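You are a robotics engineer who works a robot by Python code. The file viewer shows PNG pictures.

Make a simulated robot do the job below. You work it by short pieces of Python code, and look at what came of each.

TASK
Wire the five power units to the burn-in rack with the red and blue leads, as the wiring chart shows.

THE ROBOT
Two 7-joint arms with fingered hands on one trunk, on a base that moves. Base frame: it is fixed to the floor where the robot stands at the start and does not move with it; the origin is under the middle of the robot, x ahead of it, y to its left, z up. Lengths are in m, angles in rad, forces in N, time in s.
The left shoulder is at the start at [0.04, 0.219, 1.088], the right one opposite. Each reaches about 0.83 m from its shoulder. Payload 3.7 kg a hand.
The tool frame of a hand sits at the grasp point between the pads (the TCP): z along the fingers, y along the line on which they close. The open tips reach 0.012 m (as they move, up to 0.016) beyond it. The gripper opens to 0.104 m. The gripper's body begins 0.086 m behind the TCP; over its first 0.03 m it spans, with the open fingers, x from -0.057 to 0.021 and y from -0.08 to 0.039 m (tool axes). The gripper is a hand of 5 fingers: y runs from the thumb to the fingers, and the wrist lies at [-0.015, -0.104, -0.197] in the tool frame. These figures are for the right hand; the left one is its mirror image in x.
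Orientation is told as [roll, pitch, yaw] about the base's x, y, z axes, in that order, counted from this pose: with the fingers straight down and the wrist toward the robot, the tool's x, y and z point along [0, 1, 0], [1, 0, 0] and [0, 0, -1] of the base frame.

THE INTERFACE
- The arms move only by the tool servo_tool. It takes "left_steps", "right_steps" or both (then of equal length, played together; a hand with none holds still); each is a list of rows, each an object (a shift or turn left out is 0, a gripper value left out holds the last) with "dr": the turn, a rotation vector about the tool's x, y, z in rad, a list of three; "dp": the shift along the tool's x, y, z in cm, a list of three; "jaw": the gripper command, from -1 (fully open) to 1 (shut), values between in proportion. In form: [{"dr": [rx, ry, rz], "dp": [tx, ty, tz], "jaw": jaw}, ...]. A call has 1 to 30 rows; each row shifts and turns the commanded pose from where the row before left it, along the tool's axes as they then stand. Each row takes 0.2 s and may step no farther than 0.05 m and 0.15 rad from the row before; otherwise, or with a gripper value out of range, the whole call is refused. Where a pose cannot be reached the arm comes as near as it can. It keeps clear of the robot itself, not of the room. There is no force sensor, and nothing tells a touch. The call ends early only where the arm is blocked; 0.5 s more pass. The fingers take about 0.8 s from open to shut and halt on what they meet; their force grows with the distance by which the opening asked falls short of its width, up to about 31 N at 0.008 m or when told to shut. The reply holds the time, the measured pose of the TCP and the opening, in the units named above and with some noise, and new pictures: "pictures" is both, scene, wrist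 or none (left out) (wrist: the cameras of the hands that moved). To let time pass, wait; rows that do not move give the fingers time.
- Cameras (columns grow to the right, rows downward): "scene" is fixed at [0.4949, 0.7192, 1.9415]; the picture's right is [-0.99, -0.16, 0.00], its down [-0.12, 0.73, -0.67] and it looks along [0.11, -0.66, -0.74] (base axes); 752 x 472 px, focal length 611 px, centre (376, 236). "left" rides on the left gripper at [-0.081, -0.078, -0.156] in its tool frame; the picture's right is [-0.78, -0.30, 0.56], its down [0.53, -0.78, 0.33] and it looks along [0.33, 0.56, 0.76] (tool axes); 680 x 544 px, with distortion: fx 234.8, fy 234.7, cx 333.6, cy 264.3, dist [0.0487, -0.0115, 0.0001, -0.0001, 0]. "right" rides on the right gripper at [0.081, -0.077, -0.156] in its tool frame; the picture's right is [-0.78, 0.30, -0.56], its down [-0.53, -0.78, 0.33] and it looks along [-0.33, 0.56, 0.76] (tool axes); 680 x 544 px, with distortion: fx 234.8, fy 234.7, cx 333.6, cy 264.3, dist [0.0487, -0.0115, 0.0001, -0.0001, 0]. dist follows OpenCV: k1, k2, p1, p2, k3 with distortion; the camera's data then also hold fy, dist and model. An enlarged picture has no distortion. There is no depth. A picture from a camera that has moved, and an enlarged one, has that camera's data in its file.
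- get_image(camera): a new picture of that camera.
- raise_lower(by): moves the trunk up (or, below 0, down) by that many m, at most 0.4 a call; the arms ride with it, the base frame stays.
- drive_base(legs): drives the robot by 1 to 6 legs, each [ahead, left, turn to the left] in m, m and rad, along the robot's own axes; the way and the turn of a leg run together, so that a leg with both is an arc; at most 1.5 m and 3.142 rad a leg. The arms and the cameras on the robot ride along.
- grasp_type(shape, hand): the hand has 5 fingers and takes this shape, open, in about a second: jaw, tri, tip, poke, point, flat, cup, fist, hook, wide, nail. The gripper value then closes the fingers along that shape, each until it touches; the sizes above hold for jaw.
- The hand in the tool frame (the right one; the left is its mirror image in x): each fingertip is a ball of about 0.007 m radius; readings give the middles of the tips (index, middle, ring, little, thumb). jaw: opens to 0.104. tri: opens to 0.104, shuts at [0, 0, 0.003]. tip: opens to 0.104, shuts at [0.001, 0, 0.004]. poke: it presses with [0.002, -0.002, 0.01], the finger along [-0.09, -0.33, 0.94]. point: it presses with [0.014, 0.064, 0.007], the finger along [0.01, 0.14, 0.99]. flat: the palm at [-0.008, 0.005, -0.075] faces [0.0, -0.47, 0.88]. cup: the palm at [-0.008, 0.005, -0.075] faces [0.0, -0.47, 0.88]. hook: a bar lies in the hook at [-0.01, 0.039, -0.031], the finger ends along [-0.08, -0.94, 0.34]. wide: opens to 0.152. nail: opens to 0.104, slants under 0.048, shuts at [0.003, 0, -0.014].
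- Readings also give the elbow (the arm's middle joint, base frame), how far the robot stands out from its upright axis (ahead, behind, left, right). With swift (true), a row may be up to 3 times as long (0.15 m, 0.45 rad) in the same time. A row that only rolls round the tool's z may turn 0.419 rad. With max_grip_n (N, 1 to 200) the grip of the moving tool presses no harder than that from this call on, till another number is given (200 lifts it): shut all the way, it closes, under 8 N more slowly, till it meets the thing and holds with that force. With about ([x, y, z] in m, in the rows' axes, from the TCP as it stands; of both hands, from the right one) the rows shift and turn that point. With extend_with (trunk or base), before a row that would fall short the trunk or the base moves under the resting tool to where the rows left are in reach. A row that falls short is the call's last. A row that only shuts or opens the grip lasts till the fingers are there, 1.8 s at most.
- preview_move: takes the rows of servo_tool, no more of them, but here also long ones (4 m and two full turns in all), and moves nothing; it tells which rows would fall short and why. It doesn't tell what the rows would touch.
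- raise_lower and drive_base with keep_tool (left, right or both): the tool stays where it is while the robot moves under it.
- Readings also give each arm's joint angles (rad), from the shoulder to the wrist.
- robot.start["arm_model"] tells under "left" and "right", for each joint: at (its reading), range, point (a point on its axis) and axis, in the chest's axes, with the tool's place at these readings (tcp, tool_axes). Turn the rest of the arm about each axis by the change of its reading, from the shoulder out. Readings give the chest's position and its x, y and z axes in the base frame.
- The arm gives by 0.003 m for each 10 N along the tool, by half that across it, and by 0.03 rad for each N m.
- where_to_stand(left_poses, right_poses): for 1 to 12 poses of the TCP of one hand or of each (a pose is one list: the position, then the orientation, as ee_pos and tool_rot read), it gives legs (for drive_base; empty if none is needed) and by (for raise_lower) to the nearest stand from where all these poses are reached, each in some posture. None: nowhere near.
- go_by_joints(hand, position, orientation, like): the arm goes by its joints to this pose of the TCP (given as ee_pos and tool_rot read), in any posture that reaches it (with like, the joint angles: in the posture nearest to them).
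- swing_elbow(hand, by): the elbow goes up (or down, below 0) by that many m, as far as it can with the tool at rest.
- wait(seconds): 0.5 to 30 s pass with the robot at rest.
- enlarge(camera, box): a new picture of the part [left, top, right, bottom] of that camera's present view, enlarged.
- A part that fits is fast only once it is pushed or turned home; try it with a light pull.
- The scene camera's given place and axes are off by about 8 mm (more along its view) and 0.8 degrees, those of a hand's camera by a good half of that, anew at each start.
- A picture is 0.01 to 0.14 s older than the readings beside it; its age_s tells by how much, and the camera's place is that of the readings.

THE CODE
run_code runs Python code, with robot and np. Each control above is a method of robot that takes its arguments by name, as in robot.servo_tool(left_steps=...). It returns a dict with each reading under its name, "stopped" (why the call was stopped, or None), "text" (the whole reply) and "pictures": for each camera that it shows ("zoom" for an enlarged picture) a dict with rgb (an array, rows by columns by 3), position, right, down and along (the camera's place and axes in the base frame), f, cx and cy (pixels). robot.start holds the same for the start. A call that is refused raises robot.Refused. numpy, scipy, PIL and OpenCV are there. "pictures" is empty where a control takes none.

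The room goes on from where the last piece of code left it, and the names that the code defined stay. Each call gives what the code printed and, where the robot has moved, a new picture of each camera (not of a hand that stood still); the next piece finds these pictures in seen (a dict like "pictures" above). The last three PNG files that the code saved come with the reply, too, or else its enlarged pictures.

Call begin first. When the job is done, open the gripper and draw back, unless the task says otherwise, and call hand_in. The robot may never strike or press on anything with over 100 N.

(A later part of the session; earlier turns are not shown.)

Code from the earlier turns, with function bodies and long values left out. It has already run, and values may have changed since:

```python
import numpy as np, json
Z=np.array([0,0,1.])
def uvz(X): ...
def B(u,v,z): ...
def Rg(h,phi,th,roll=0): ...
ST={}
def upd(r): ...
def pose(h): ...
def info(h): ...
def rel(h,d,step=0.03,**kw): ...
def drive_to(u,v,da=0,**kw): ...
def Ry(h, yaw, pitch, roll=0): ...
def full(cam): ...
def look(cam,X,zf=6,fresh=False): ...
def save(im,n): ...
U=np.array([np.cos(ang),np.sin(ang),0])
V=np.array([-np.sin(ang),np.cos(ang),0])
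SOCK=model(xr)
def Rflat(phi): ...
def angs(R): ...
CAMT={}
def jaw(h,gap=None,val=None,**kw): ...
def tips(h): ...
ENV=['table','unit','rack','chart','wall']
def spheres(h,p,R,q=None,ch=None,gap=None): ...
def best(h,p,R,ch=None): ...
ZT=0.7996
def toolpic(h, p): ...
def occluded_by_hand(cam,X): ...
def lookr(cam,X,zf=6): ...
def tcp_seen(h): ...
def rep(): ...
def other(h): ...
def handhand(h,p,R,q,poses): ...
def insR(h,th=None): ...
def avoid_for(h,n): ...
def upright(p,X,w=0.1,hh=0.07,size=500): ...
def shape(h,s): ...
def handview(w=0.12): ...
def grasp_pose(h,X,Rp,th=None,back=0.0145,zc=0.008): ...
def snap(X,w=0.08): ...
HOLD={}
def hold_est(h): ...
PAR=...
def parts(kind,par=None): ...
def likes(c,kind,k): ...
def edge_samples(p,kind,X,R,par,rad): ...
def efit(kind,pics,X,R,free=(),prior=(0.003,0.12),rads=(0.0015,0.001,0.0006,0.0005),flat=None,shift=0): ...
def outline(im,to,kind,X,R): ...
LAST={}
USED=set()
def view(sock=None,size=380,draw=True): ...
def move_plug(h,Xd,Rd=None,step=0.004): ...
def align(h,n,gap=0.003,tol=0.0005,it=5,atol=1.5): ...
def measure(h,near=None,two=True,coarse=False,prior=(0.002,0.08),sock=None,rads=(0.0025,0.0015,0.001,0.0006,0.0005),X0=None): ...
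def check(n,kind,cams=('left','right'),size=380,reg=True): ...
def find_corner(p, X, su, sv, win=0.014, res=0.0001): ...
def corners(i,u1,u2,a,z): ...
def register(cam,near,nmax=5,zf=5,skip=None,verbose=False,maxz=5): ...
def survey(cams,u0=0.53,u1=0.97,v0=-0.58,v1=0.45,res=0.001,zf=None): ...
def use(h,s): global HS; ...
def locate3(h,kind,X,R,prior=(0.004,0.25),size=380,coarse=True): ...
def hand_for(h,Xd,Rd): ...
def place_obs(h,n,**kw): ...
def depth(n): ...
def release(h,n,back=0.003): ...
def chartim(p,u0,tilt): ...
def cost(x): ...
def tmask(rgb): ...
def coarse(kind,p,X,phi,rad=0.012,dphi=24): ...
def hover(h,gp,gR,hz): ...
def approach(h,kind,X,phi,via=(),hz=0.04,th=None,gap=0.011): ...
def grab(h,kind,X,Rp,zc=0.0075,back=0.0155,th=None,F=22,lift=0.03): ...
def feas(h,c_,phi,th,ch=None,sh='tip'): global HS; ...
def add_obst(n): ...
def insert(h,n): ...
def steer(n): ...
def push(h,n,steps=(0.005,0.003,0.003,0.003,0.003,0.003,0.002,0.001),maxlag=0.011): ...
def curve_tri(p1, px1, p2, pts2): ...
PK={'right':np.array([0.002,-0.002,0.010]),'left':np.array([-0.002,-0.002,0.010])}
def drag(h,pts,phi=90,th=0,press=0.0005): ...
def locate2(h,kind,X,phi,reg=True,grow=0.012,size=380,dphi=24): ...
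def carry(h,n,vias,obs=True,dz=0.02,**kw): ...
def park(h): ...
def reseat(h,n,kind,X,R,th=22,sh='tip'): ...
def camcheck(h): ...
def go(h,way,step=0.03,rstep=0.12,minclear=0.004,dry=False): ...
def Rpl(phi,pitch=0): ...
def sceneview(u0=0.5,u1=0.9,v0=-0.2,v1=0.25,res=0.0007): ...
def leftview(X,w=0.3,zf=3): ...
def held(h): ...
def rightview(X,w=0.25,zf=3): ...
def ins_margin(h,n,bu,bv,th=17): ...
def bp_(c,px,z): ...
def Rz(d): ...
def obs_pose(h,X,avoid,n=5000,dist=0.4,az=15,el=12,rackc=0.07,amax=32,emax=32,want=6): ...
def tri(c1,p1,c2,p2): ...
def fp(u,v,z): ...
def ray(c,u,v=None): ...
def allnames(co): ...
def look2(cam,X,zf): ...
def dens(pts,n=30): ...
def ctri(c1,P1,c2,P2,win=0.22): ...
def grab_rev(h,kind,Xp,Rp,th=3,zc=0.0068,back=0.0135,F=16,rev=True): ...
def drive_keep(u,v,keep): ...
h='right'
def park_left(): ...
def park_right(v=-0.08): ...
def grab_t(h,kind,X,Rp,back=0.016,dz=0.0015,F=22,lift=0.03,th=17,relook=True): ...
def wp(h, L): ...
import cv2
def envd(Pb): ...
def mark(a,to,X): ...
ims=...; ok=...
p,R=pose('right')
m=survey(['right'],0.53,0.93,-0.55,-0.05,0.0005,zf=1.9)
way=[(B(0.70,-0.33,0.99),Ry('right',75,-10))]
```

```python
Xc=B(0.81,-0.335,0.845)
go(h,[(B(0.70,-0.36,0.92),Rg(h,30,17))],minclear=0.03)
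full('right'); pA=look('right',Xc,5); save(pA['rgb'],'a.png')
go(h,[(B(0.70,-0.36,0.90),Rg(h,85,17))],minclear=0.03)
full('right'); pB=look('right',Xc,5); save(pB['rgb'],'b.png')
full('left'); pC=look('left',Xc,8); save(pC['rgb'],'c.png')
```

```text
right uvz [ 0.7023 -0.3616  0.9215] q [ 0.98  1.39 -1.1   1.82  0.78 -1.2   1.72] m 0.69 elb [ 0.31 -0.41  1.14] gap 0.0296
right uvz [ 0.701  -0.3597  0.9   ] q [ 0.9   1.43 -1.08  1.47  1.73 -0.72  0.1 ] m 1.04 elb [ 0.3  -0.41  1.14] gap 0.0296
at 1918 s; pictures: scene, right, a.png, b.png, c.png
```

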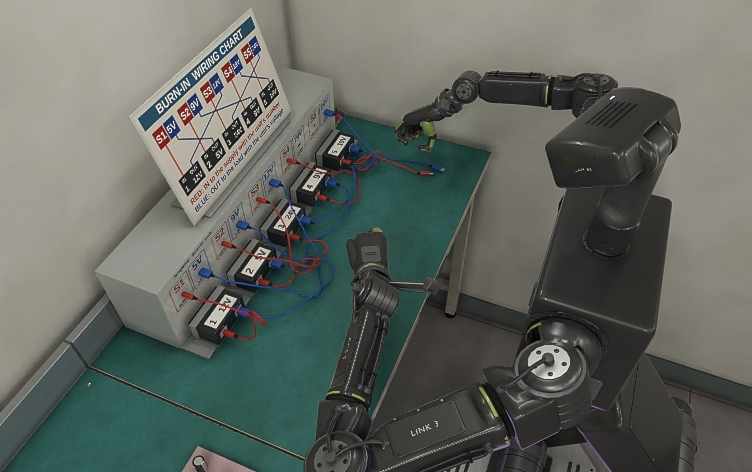

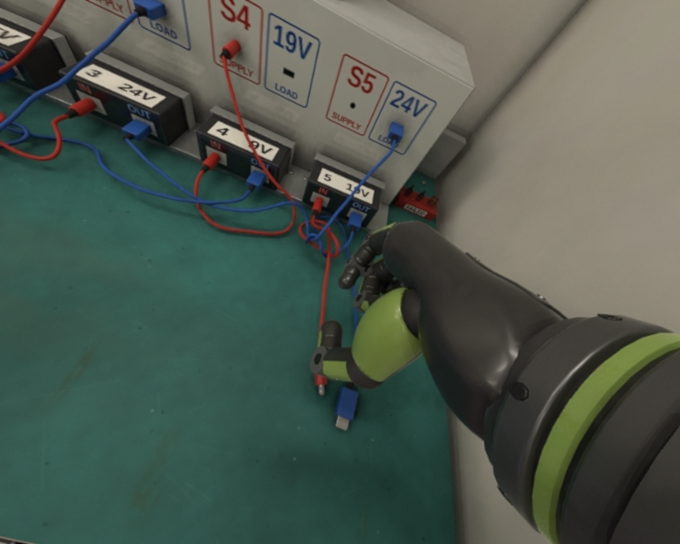

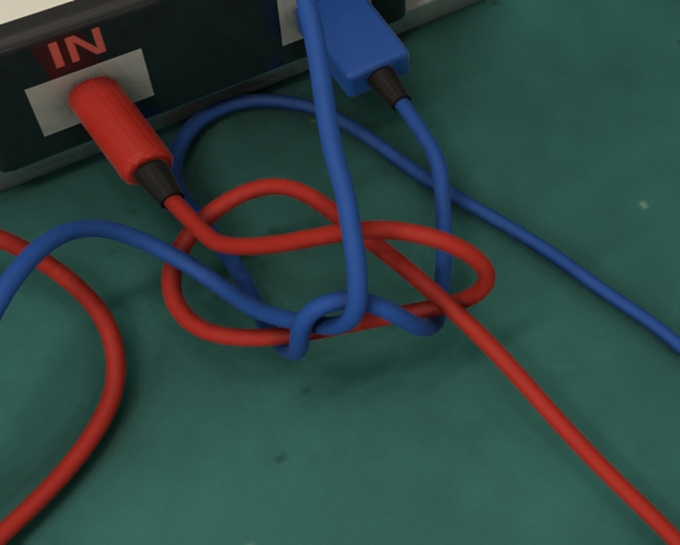

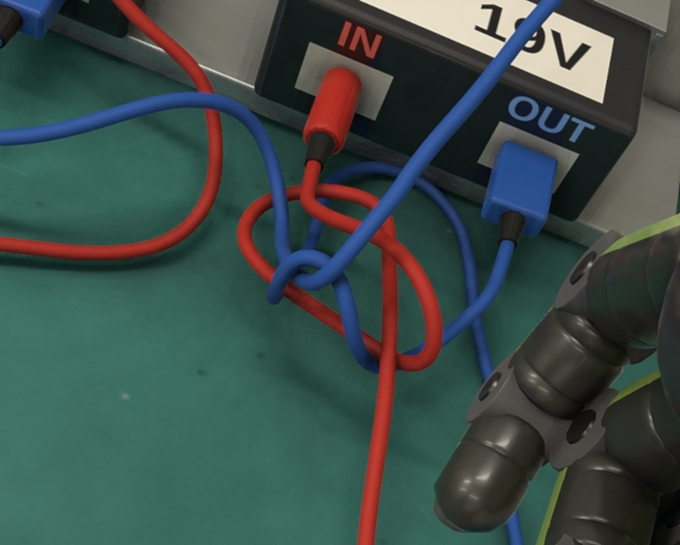

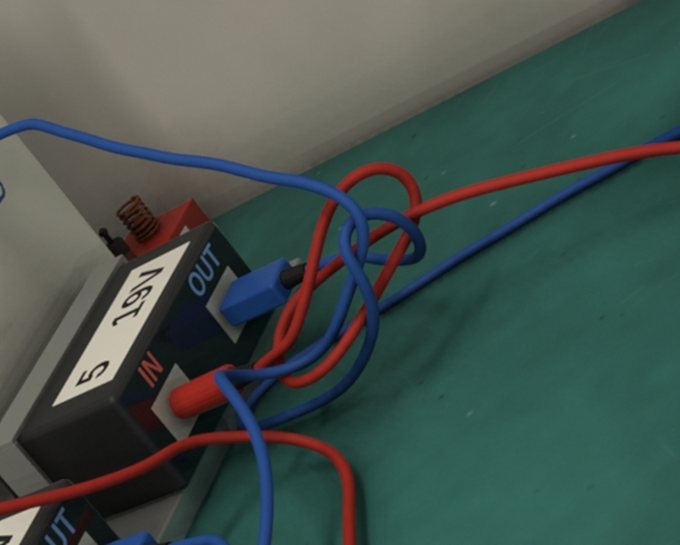

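```python
rel(h,[-0.02,0,0.03],step=0.02)
shape(h,'poke')
R=Rg(h,90,0); pts=[(0.686,-0.404),(0.678,-0.375),(0.675,-0.335),(0.68,-0.30)]; P=[B(u,v,ZT)-R@PK[h] for u,v in pts]
go(h,[(P[0]+0.06*Z,R)]+[(p+0.004*Z,R) for p in P],dry=True)
m,q=best(h,P[0],R); Ps,r=spheres(h,P[0],R,np.array(ST['right_joint angles']),gap=0.0); print(np.round((envd(Ps)-r[:,None]).min(0),3))
drag(h,pts,phi=90)
go(h,[(B(0.64,-0.27,0.93),Rg(h,85,17))],minclear=0.03)
m=survey(['right'],0.53,0.93,-0.55,-0.05,0.0005,zf=1.3); save(m,'a.png')
```

```text
(0.024, 4, 'table') 0.8 0.0002 [ 0.79  1.34 -1.17  1.71  0.97 -0.66  0.61] every row is in reach
[0.018 0.146 0.221 0.319 0.071]
right uvz [ 0.6897 -0.4056  0.825 ] q [ 0.8   1.38 -1.12  1.4   1.48 -0.59  0.01] m 1.11 elb [ 0.31 -0.4   1.12] gap 0.0
[0.0025 0.0007 0.0026]
[ 0.0008 -0.0013  0.0019]
right uvz [ 0.6392 -0.2701  0.9288] q [ 0.88  1.61 -1.09  1.95  1.44 -0.68  0.6 ] m 0.56 elb [ 0.26 -0.41  1.17] gap 0.0
at 1931 s; pictures: scene, right, a.png
```

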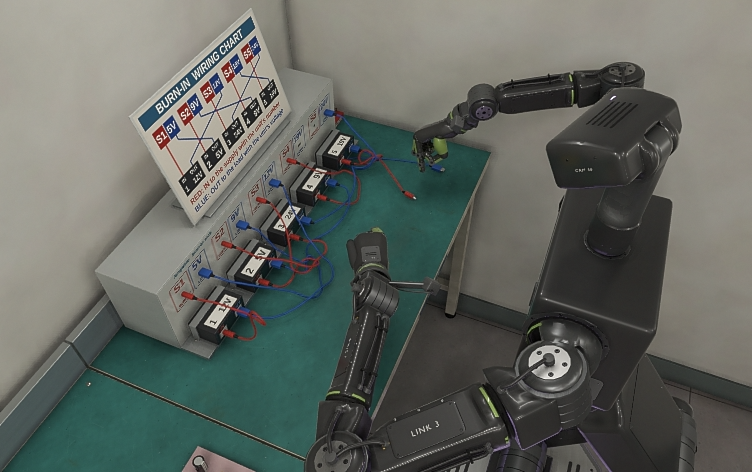

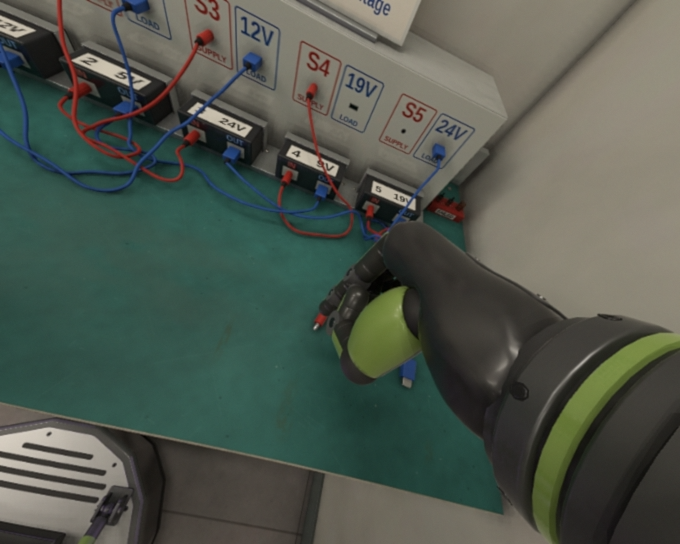

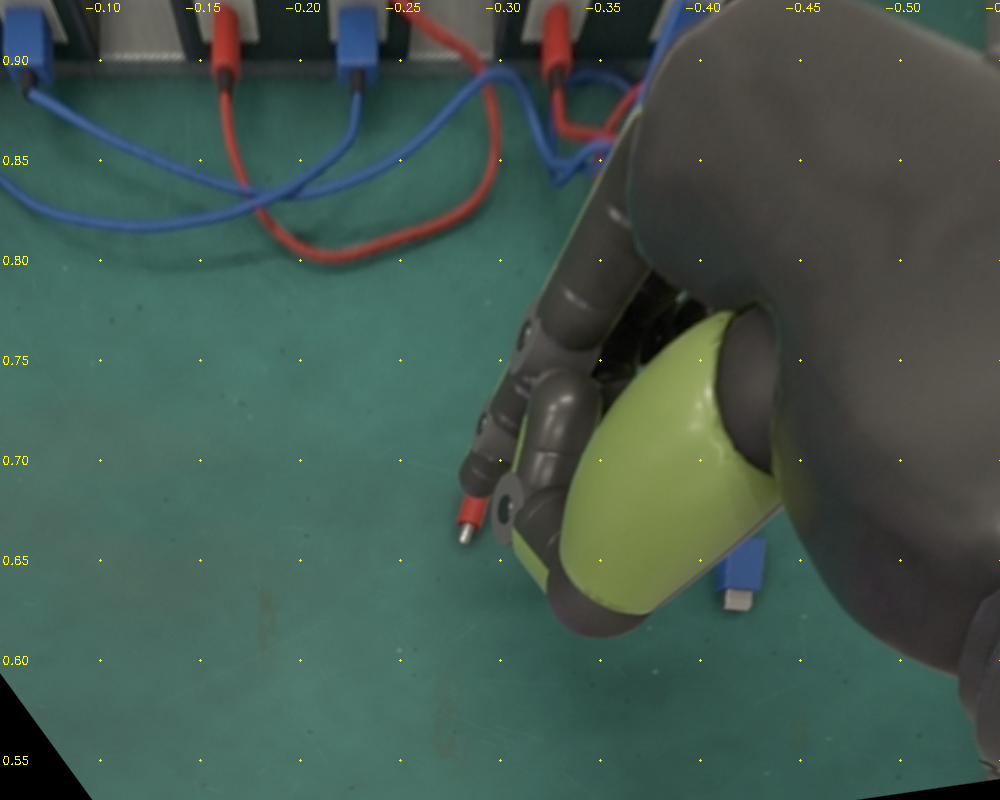

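```python
use(h,'nail'); jaw(h,0.022)
X=B(0.668,-0.284,ZT+0.0055); gp,gR=grasp_pose(h,X,Rflat(165),20); hv=hover(h,gp,gR,0.035)
way=[(hv+0.07*Z,Rg(h,130,17)),(hv+0.04*Z,gR),(hv,gR)]
go(h,way,dry=True); print(feas(h,(0.683,-0.288),165,20,sh='nail'))
```

```text
(0.038, 4, 'table') 0.25 0.0002 [ 1.13  0.79 -1.12  0.47  1.94 -1.73 -1.56] every row is in reach
(-1.0, 0.086, 'wall', None)
at 1934 s; pictures: scene, right
```

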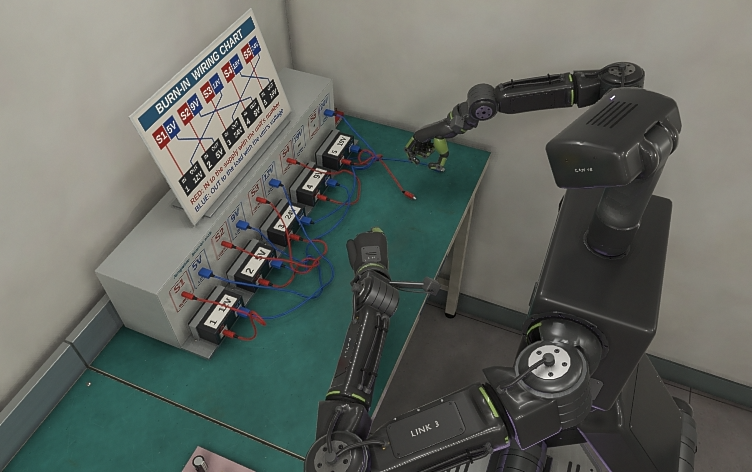

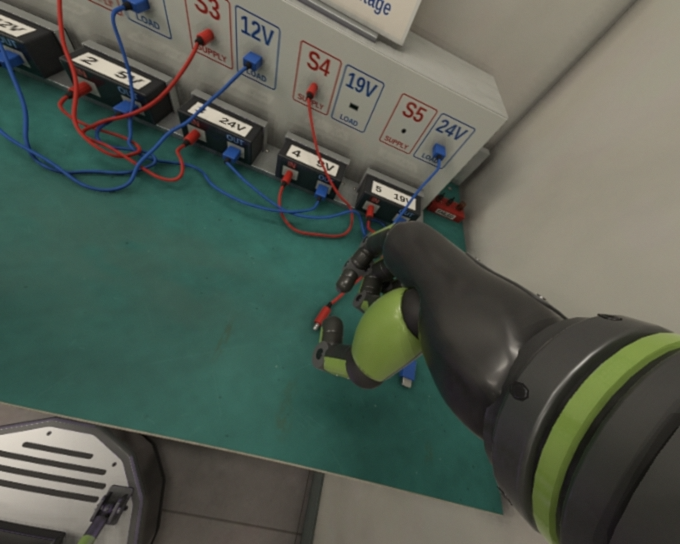

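```python
rel(h,[-0.02,0,0.04],step=0.02); go('left',[(B(0.58,0.08,1.0),Ry('left',-62,30))])
drive_to(0.275,0.115)
print(feas(h,(0.683,-0.288),165,20,sh='nail'))
go(h,way,dry=True); go(h,way,minclear=0.025)
Xp,Rp,a=locate2(h,'r',X,165)
register('left',Xp,nmax=3,skip=USED)
pics=[lookr(h,Xp-0.012*Rp[:,0]),lookr('left',Xp-0.012*Rp[:,0])]
X2,R2,ql=efit('r',pics,Xp,Rp,prior=(0.003,0.1),rads=(0.0025,0.0015,0.001,0.0006,0.0005)); print(uvz(X2),angs(R2),ql)
LAST.update(kind='r',X=X2,R=R2,pics=pics); save(np.hstack([view(),view(draw=False)]),'a.png')
```

```text
left uvz [0.5772 0.079  0.9986] q [ 1.24  0.76 -1.42  2.32  0.65 -0.66  0.75] m 0.20 elb [0.47 0.55 1.09] gap 0.0234
base (array([0.2758, 0.1149]), np.float64(0.005385792929299527))
(0.58, 0.086, 'wall', array([ 1.1,  1.1, -1.5,  1. ,  2.3, -1.4, -1.5]))
(0.038, 4, 'table') 0.44 0.0001 [ 0.95  1.15 -1.19  1.11  2.14 -1.51 -1.38] every row is in reach
right uvz [ 0.6705 -0.3014  0.8282] q [ 0.95  1.16 -1.18  1.12  2.13 -1.51 -1.37] m 0.50 elb [ 0.44 -0.38  1.09] gap 0.0228
located [ 0.6668 -0.2848  0.8056] 162.7 [[116, 15, 32]] 0.88 dz 0.4 [162.1  -1.2   0. ]
[ 0.6668 -0.2846  0.8053] [162.7   0.1  -0. ] [[117, 19, 34], [109, 18, 25]]
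at 1941 s; pictures: scene, right, left, a.png
```

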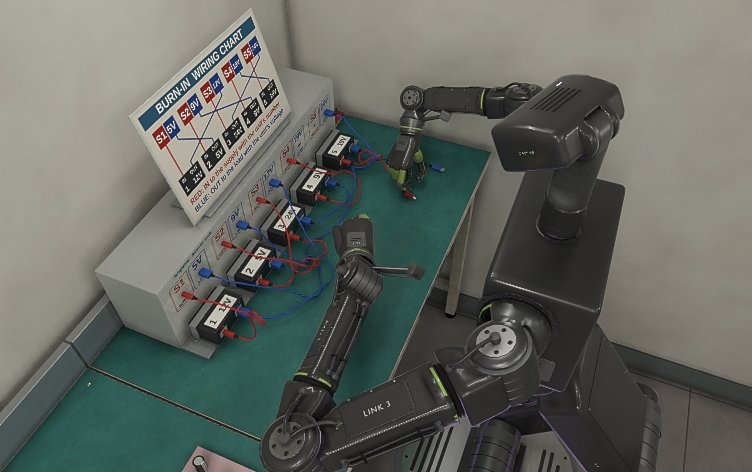

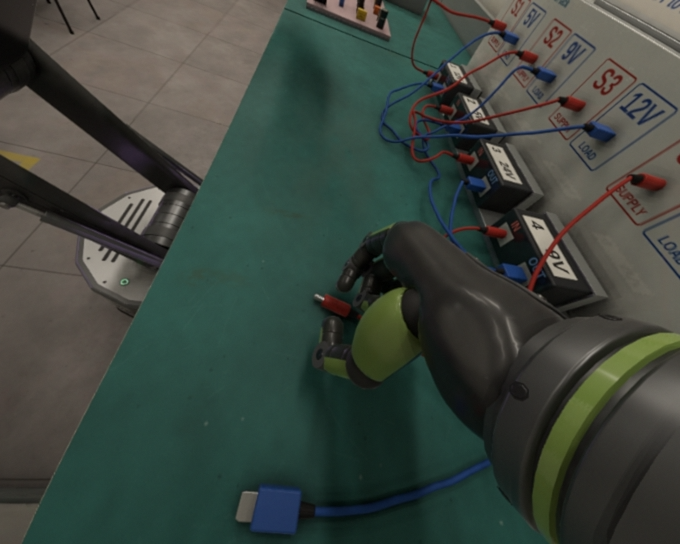

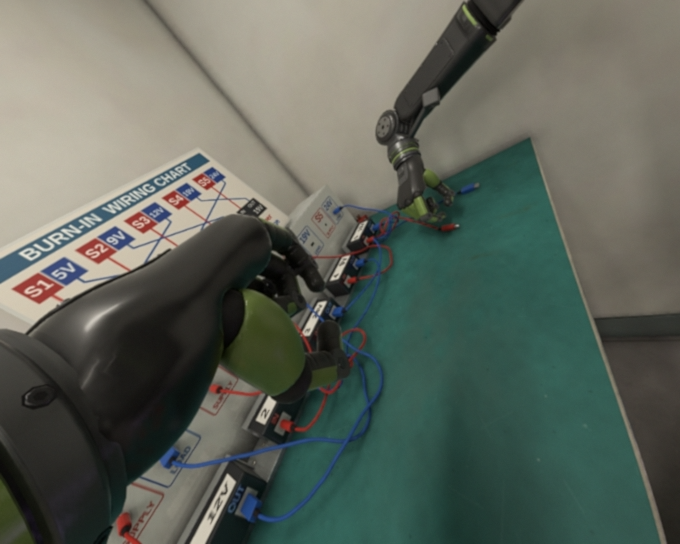

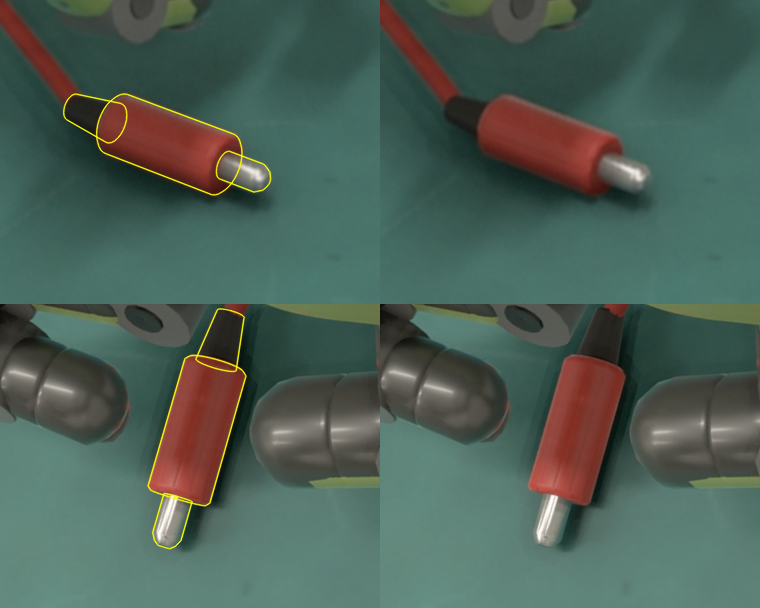

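```python
a=grab(h,'r',Xp,Rp,zc=0.0070,back=0.016,th=20,F=22); measure(h); save(np.hstack([view(),view(draw=False)]),'a.png')
p,R=hand_for(h,SOCK['S5']+0.004*U,Rflat(0)); m,q=best(h,p,R); P,r=spheres(h,p,R,q,gap=0.005); d=envd(P)-r[:,None]; print(angs(R),m,np.round(d.min(0),3),d.argmin(0))
```

```text
located [ 0.6666 -0.2849  0.8056] 162.8 [[95, 16, 37]] 0.85 dz 0.1 [160.9  -4.2  -0.1]
grab z 0.7935 want 0.7917 gap 0.0116 0.0048
right reg [] [] [0. 0. 0.] [0. 0. 0.]
plug [ 0.6686 -0.2877  0.8361] [165.6  -0.9   0.2] [[70, 24, 38]] tool [17.5 -3.6 -6.3] gap 0.0048
right reg [] [] [0. 0. 0.] [0. 0. 0.]
plug [ 0.669  -0.2869  0.8342] [165.9  -0.1   0.2] [[68, 22, 34], [64, 22, 5]] tool [16.6 -2.7 -4.6] gap 0.0048
[ -3.6  19.9 180. ] 0.4592636456758008 [0.128 0.071 0.005 0.014 0.177] [ 0  0  1 13  5]
at 1947 s; pictures: scene, right, a.png
```

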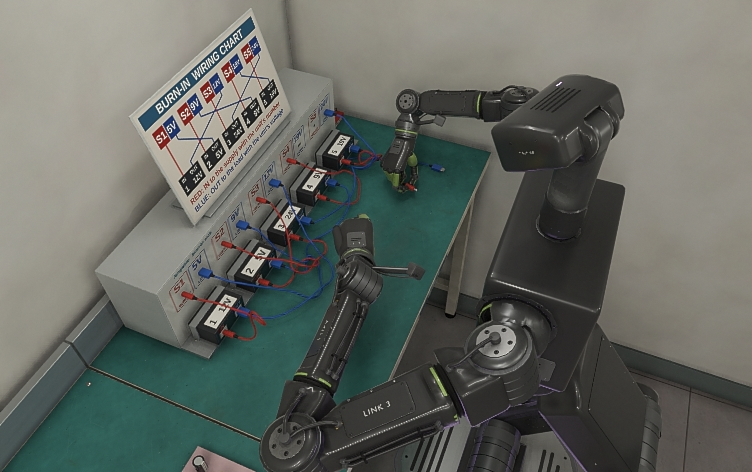

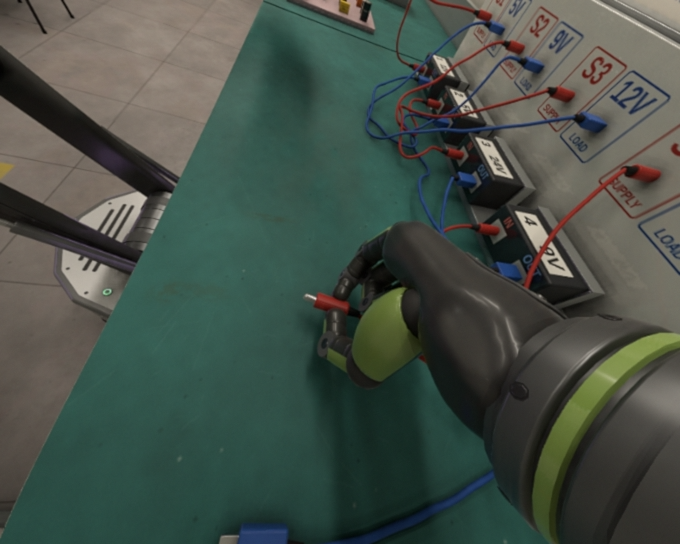

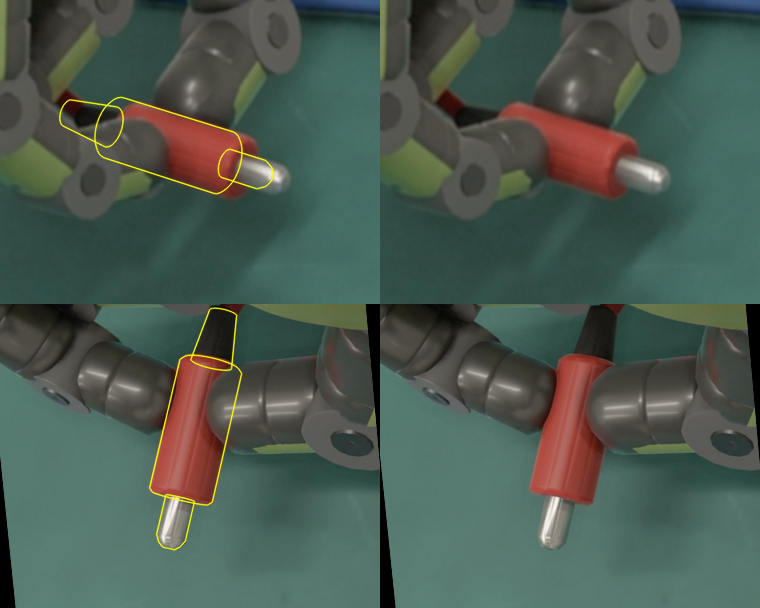

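```python
drive_keep(0.245,0.135,'right')
way=wp(h,[(0.70,-0.32,0.89,140),(0.71,-0.37,0.93,100),(0.735,-0.41,0.965,62)])
go(h,way,dry=True); go(h,way,step=0.008,minclear=0.03)
Xc=B(0.80,-0.345,0.87)
full('left'); save(look('left',Xc,6)['rgb'],'b.png'); full('right'); save(look('right',Xc,3.5)['rgb'],'c.png')
save(look('scene',Xc,6)['rgb'],'a.png')
```

```text
base (array([0.2459, 0.1329]), np.float64(0.005385792929299527)) None
(0.043, 4, 'table') 0.47 0.0002 [ 1.02  1.51 -1.09  1.56  1.37 -0.79  0.8 ] every row is in reach
right uvz [ 0.7471 -0.3879  0.9559] q [ 0.94  1.52 -1.01  1.58  1.36 -0.8   0.81] m 0.93 elb [ 0.32 -0.4   1.16] gap 0.0048
at 1955 s; pictures: scene, right, left, b.png, c.png, a.png
```

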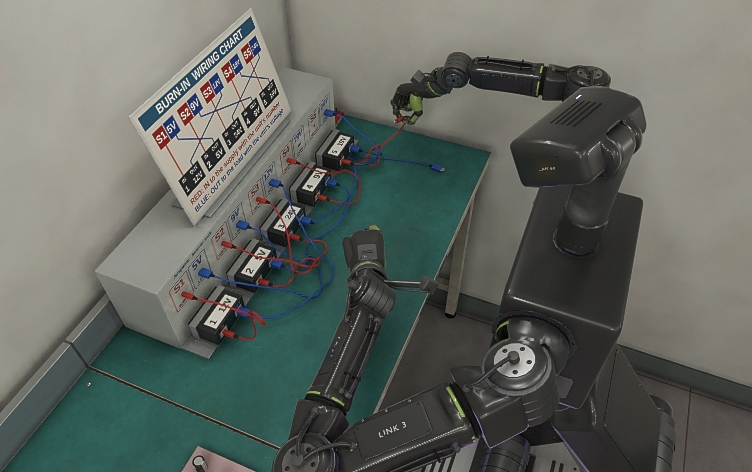

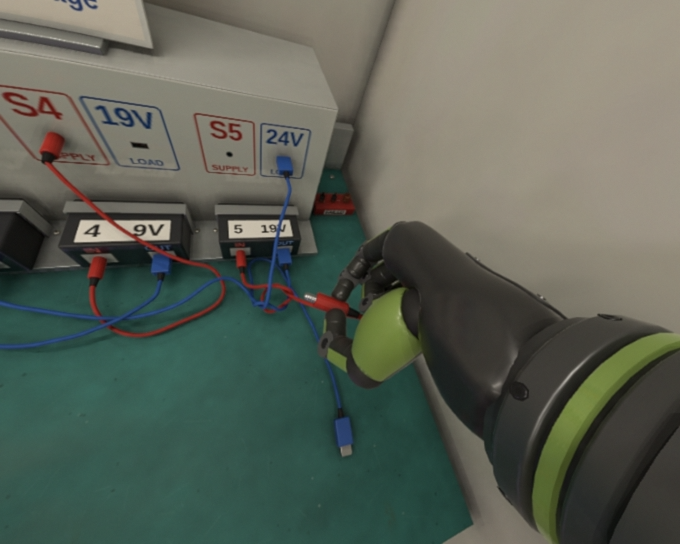

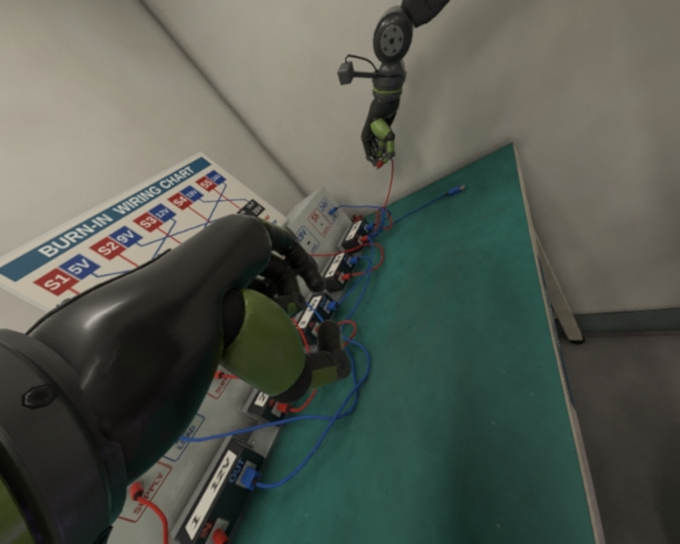

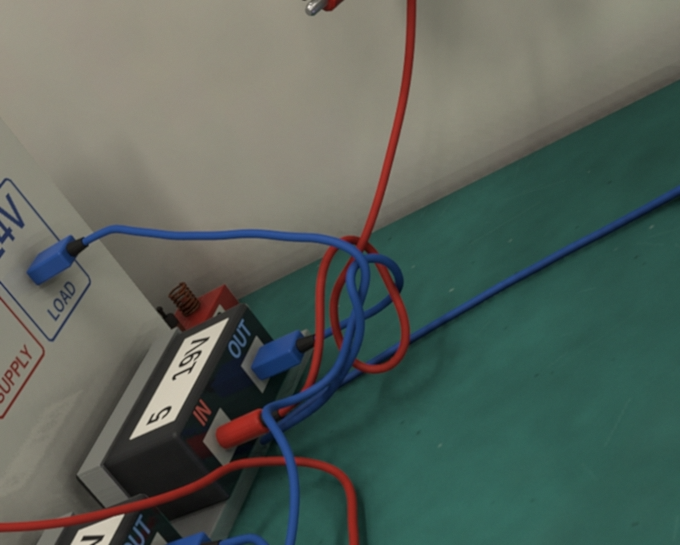

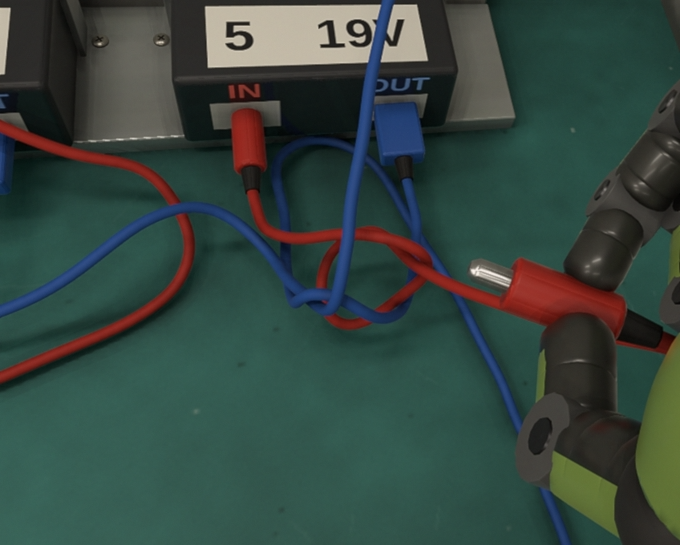

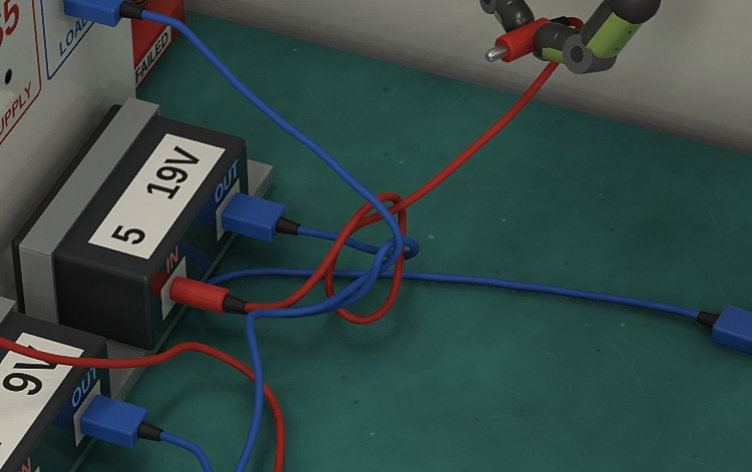

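```python
way=wp(h,[(0.755,-0.425,0.995,55)])
go(h,way,step=0.005,minclear=0.03); upd(robot.wait(seconds=0.5))
full('left'); save(look('left',Xc,6)['rgb'],'b.png'); full('right'); save(look('right',Xc,3.5)['rgb'],'c.png')
save(look('scene',Xc,6)['rgb'],'a.png')
```

```text
right uvz [ 0.7707 -0.4036  0.9847] q [ 1.02  1.43 -0.95  1.49  1.26 -0.96  0.9 ] m 1.02 elb [ 0.34 -0.4   1.15] gap 0.0049
at 1959 s; pictures: scene, right, b.png, c.png, a.png
```

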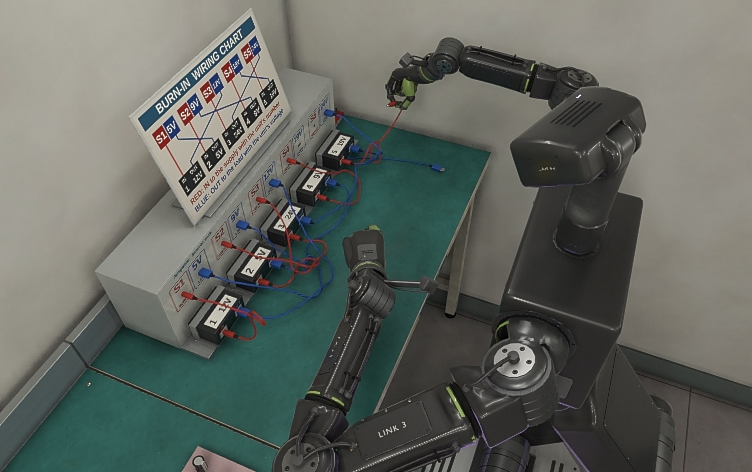

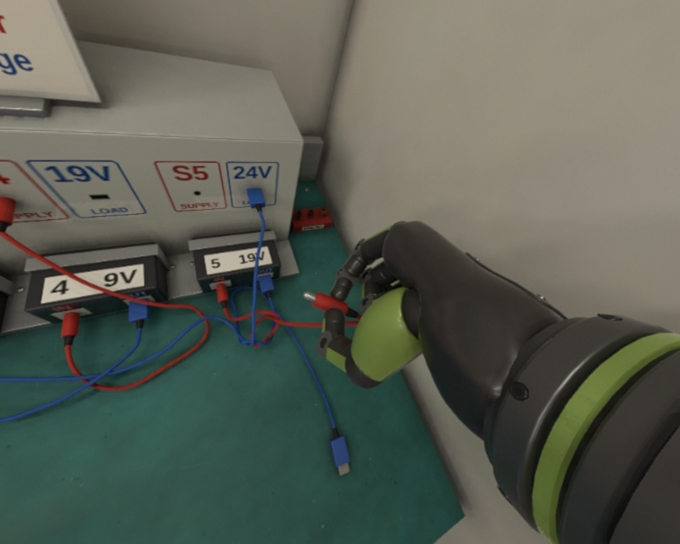

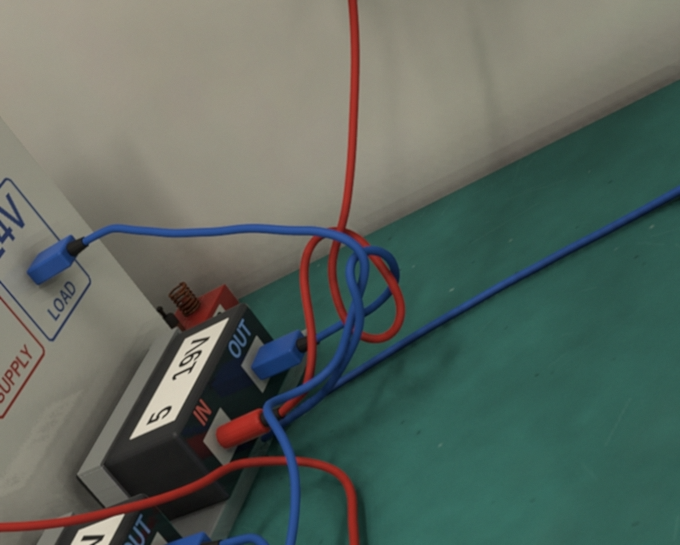

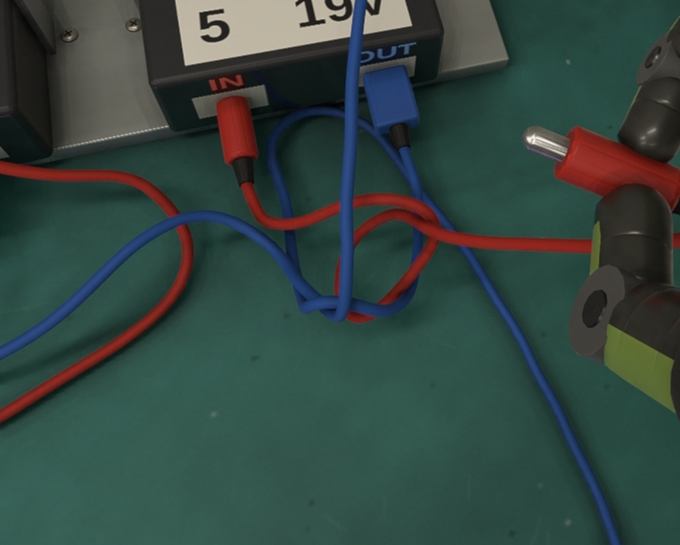

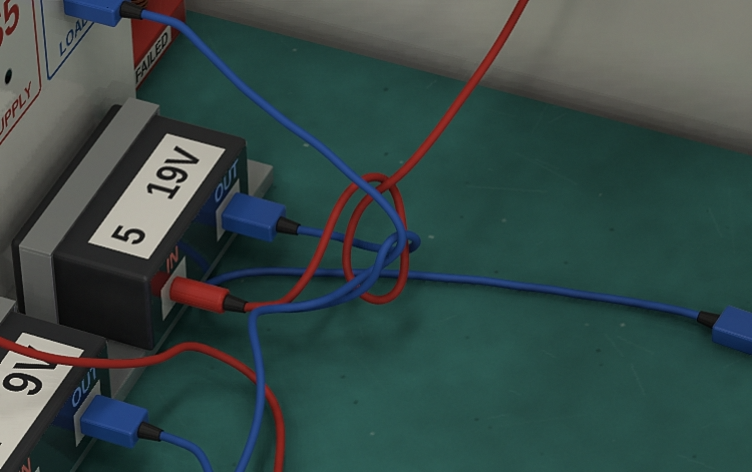

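```python
way=wp(h,[(0.79,-0.39,1.0,40),(0.83,-0.345,0.985,22)])
go(h,way,dry=True); go(h,way,step=0.008,minclear=0.03)
drive_keep(0.277,0.08,'right'); info(h)
way=wp(h,[(0.86,-0.322,0.955,10)])
go(h,way,step=0.008,minclear=0.03)
full('left'); save(look('left',B(0.85,-0.34,0.90),5)['rgb'],'b.png')
save(look('scene',B(0.83,-0.34,0.89),5)['rgb'],'a.png')
```

```text
(0.085, 9, 'wall') 0.56 0.0001 [ 1.18  0.99 -1.01  1.4   0.67 -1.44  1.67] every row is in reach
right uvz [ 0.8551 -0.3386  0.9743] q [ 1.24  1.02 -1.1   1.41  0.7  -1.43  1.71] m 0.57 elb [ 0.46 -0.34  1.12] gap 0.0049
base (array([0.2745, 0.0789]), np.float64(-0.0006142070707004788)) None
right uvz [ 0.8528 -0.3377  0.9758] q [ 1.2   1.04 -1.09  1.65  0.69 -1.58  1.86] m 0.43 elb [ 0.49 -0.4   1.11] gap 0.0049
right uvz [ 0.8872 -0.3201  0.9451] q [ 1.2   0.83 -1.12  1.44  0.57 -1.67  2.03] m 0.34 elb [ 0.53 -0.35  1.1 ] gap 0.0049
at 1966 s; pictures: scene, right, left, b.png, a.png
```

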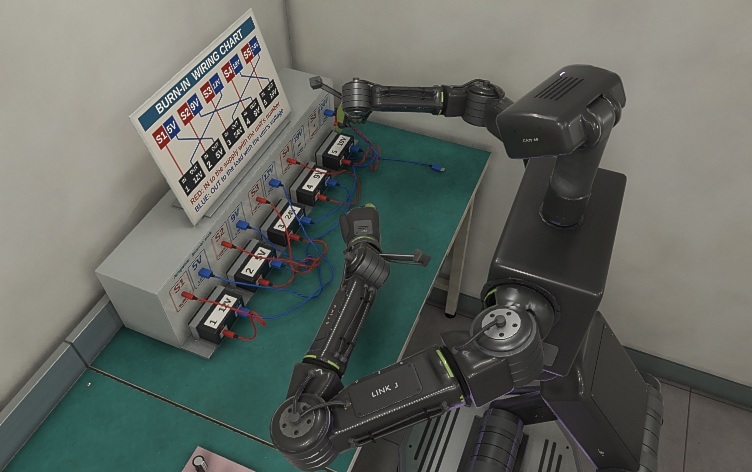

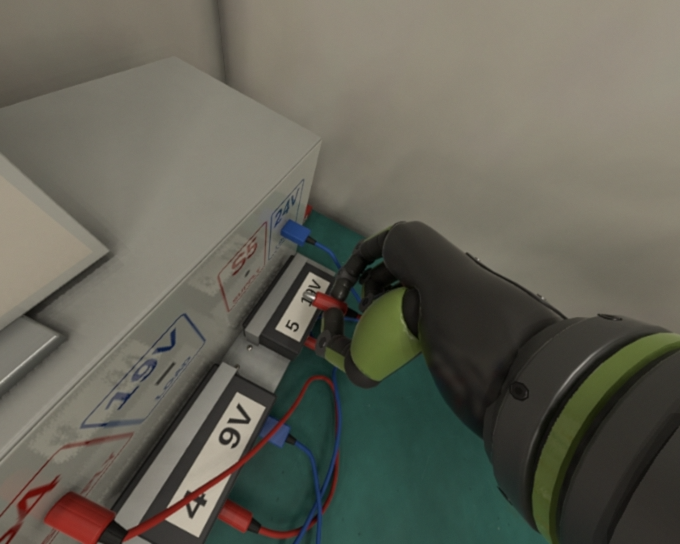

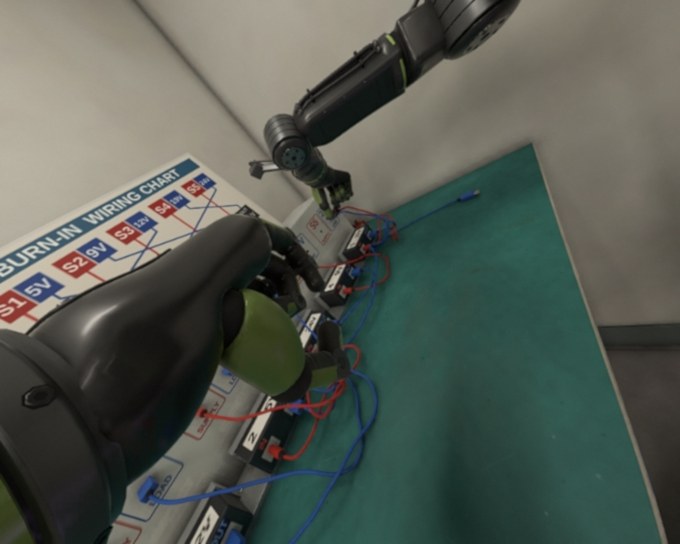

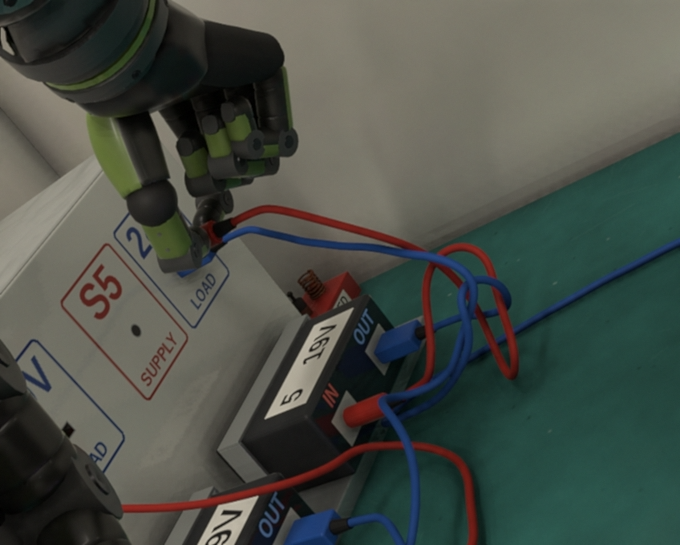

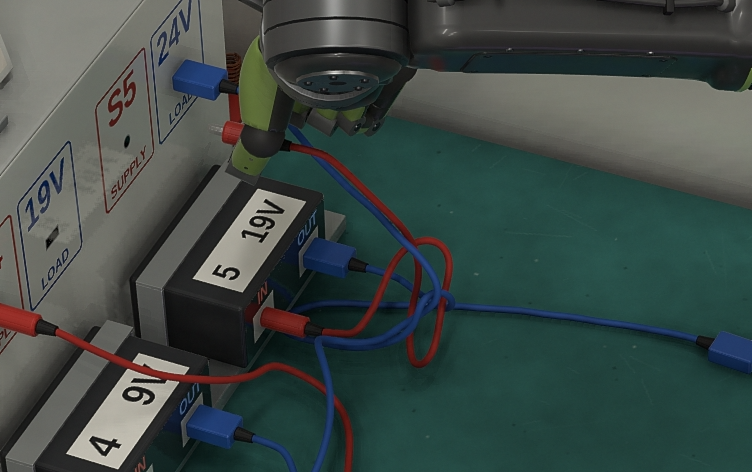

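```python
place_obs(h,'S5',el=12,az=14)
way=[hand_for(h,SOCK['S5']-0.045*U+0.004*Z,Rflat(3)),hand_for(h,SOCK['S5']-0.035*U,Rflat(0))]
go(h,way,dry=True); go(h,way,step=0.008)
measure(h,SOCK['S5'],sock='S5',coarse=True); save(np.hstack([view('S5'),view('S5',draw=False)]),'a.png')
def insclear(n,pt=0):
    p,R=hand_for(h,SOCK[n]+0.005*U,Rpl(0,pt)); m,q=best(h,p,R); P,r=spheres(h,p,R,q,gap=0.005); d=envd(P)-r[:,None]; print(angs(R),round(m,2),dict(zip(ENV,np.round(d.min(0),3).tolist())),d.argmin(0))
insclear('S5')
go(h,[hand_for(h,SOCK['S5']-0.02*U,Rflat(0)),hand_for(h,SOCK['S5']+0.006*U,Rflat(0))],dry=True)
```

```text
283 12 {'env': 1704, 'obst': 13, 'hand': 45, 'margin': 2, 'ik': 1}
observer [0.8443 0.1244 1.0626] az 15 1.98
left uvz [ 0.9598 -0.0017  1.1248] q [ 1.66  0.26 -1.84  0.97  0.54  0.59  0.19] m 0.66 elb [0.62 0.37 1.19] gap 0.0234
(0.045, 2, 'rack') 0.33 0.0001 [ 1.22  0.67 -1.14  1.17  0.51 -1.68  2.12] every row is in reach
right uvz [ 0.9151 -0.319   0.9184] q [ 1.22  0.66 -1.13  1.17  0.5  -1.69  2.11] m 0.32 elb [ 0.56 -0.31  1.08] gap 0.0049
tip-sock [-23.1   0.2   1.8] [-1.9  3.3 -0.2] [[63, 40, 38], [30, 43, 47]] tool [19.3 -3.4 -7.1] gap 0.0049
[ -1.5  16.1 180. ] 0.47 {'table': 0.126, 'unit': 0.069, 'rack': 0.006, 'chart': 0.005, 'wall': 0.175} [ 0  0  1 13  5]
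(0.004, 13, 'chart') 0.36 0.0001 [ 1.31  0.5  -1.15  0.81  0.51 -1.56  1.94] every row is in reach
at 1970 s; pictures: scene, right, left, a.png
```

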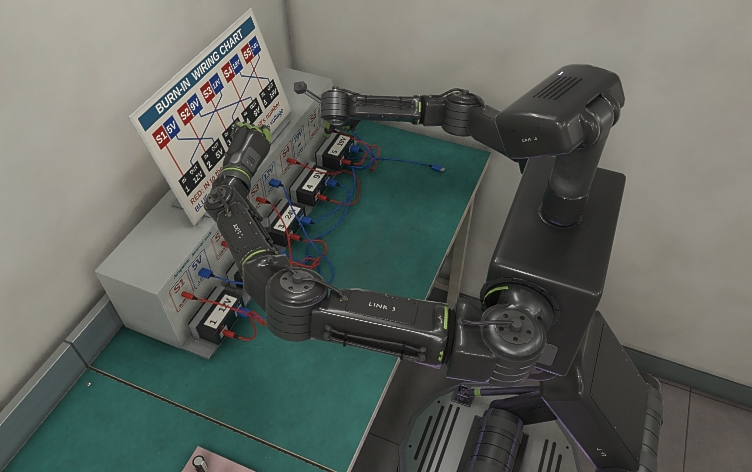

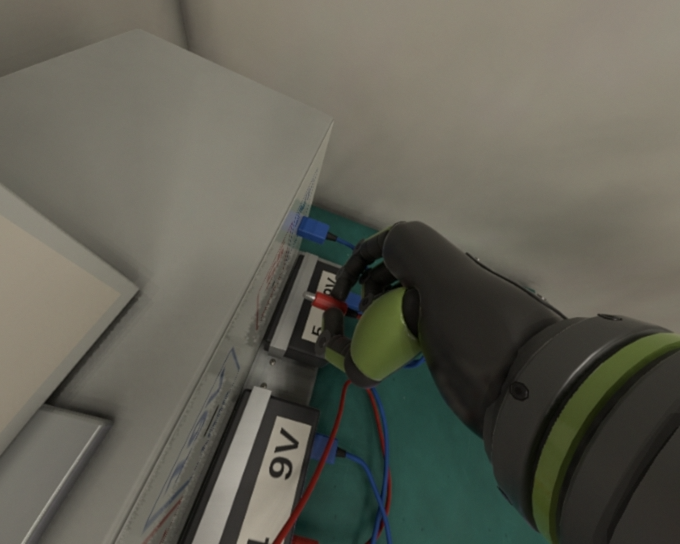

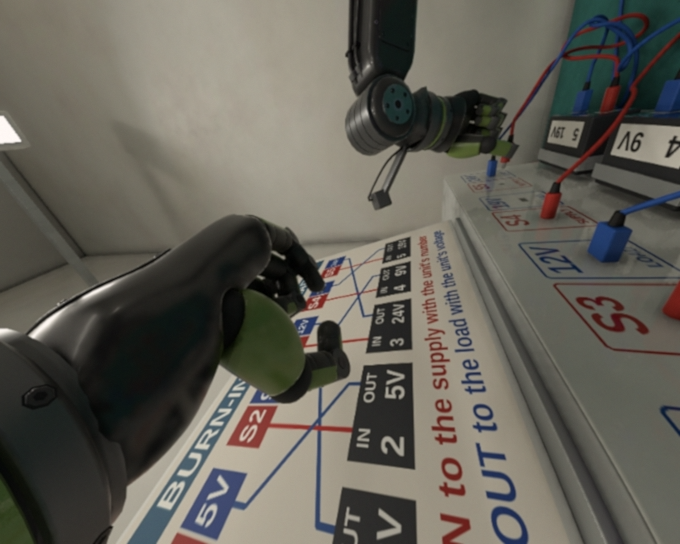

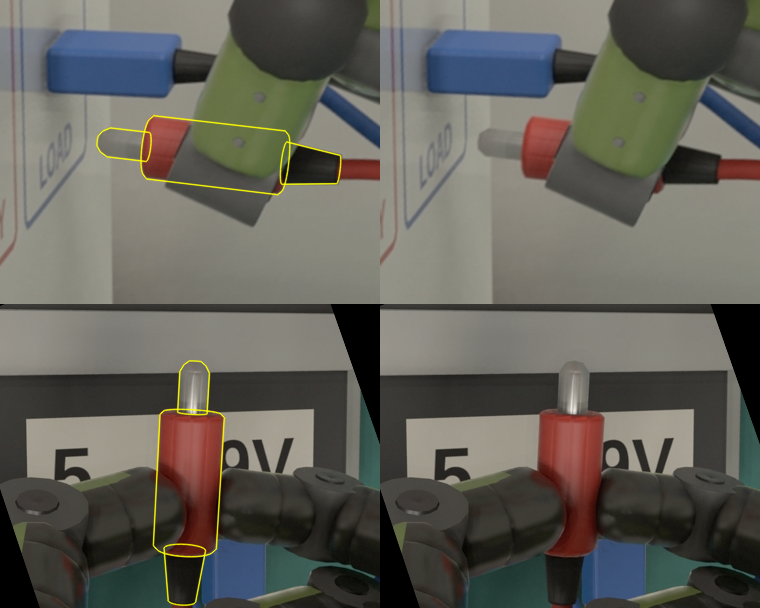

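```python
def align_p(h,n,pt,gap=0.003,tol=0.0005,it=5):
    kind=HOLD[h][0]; T=PAR[kind][3]; Rd=Rpl(0,pt)
    for k in range(it):
        kind,X,R=hold_est(h); e=uvz(X+T*R[:,0]-SOCK[n]); a=angs(R)-[0,pt,0]; a=a[:2] if kind=='r' else a
        if k>0 and max(abs(e[1]),abs(e[2]))<tol and np.abs(a).max()<1.3 and abs(e[0]+gap)<0.0012: return True
        if np.abs(a).max()<1.0: move_plug(h,SOCK[n]-gap*U-T*R[:,0])
        else: move_plug(h,SOCK[n]-gap*U-T*Rd[:,0],Rd)
        measure(h,SOCK[n],sock=n)
    kind,X,R=hold_est(h); e=uvz(X+T*R[:,0]-SOCK[n]); return max(abs(e[1]),abs(e[2]))<tol*1.5
align_p(h,'S5',2,gap=0.010,it=1); ok=align_p(h,'S5',2); print(ok,angs(pose(h)[1])); insclear('S5',2)
pp,RR=pose(h); cam=pp+RR@CAMT[h][0]; print(uvz(cam))
save(np.hstack([view('S5'),view('S5',draw=False)]),'a.png'); save(lookr('left',cam,6)['rgb'],'b.png'); save(look('scene',cam,6)['rgb'],'c.png')
```

```text
right reg ['C4d', 'C4b'] [0.03 0.03] [ 0.2 -0.9 -0.5] [ 0.4 -0.   0. ]
tip-sock [-10.   -0.3  -0.3] [-0.   2.  -0.1] [[68, 18, 23], [33, 38, 46]] tool [19.  -3.2 -6.6] gap 0.0049
right reg ['C4d', 'C4b'] [0.04 0.04] [-1.2 -1.2 -0.4] [ 0.4  0.4 -0.3]
tip-sock [-2.6 -0.1  0.2] [-0.4  2.  -0.2] [[67, 33, 28], [33, 39, 47]] tool [19.  -2.9 -6.1] gap 0.0049
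True [ -1.7  18.1 179.7]
[  -1.3   18.1 -180. ] 0.53 {'table': 0.126, 'unit': 0.069, 'rack': 0.006, 'chart': 0.012, 'wall': 0.176} [ 0  0  1 13  5]
[ 0.967  -0.2384  1.0936]
at 1973 s; pictures: scene, right, a.png, b.png, c.png
```

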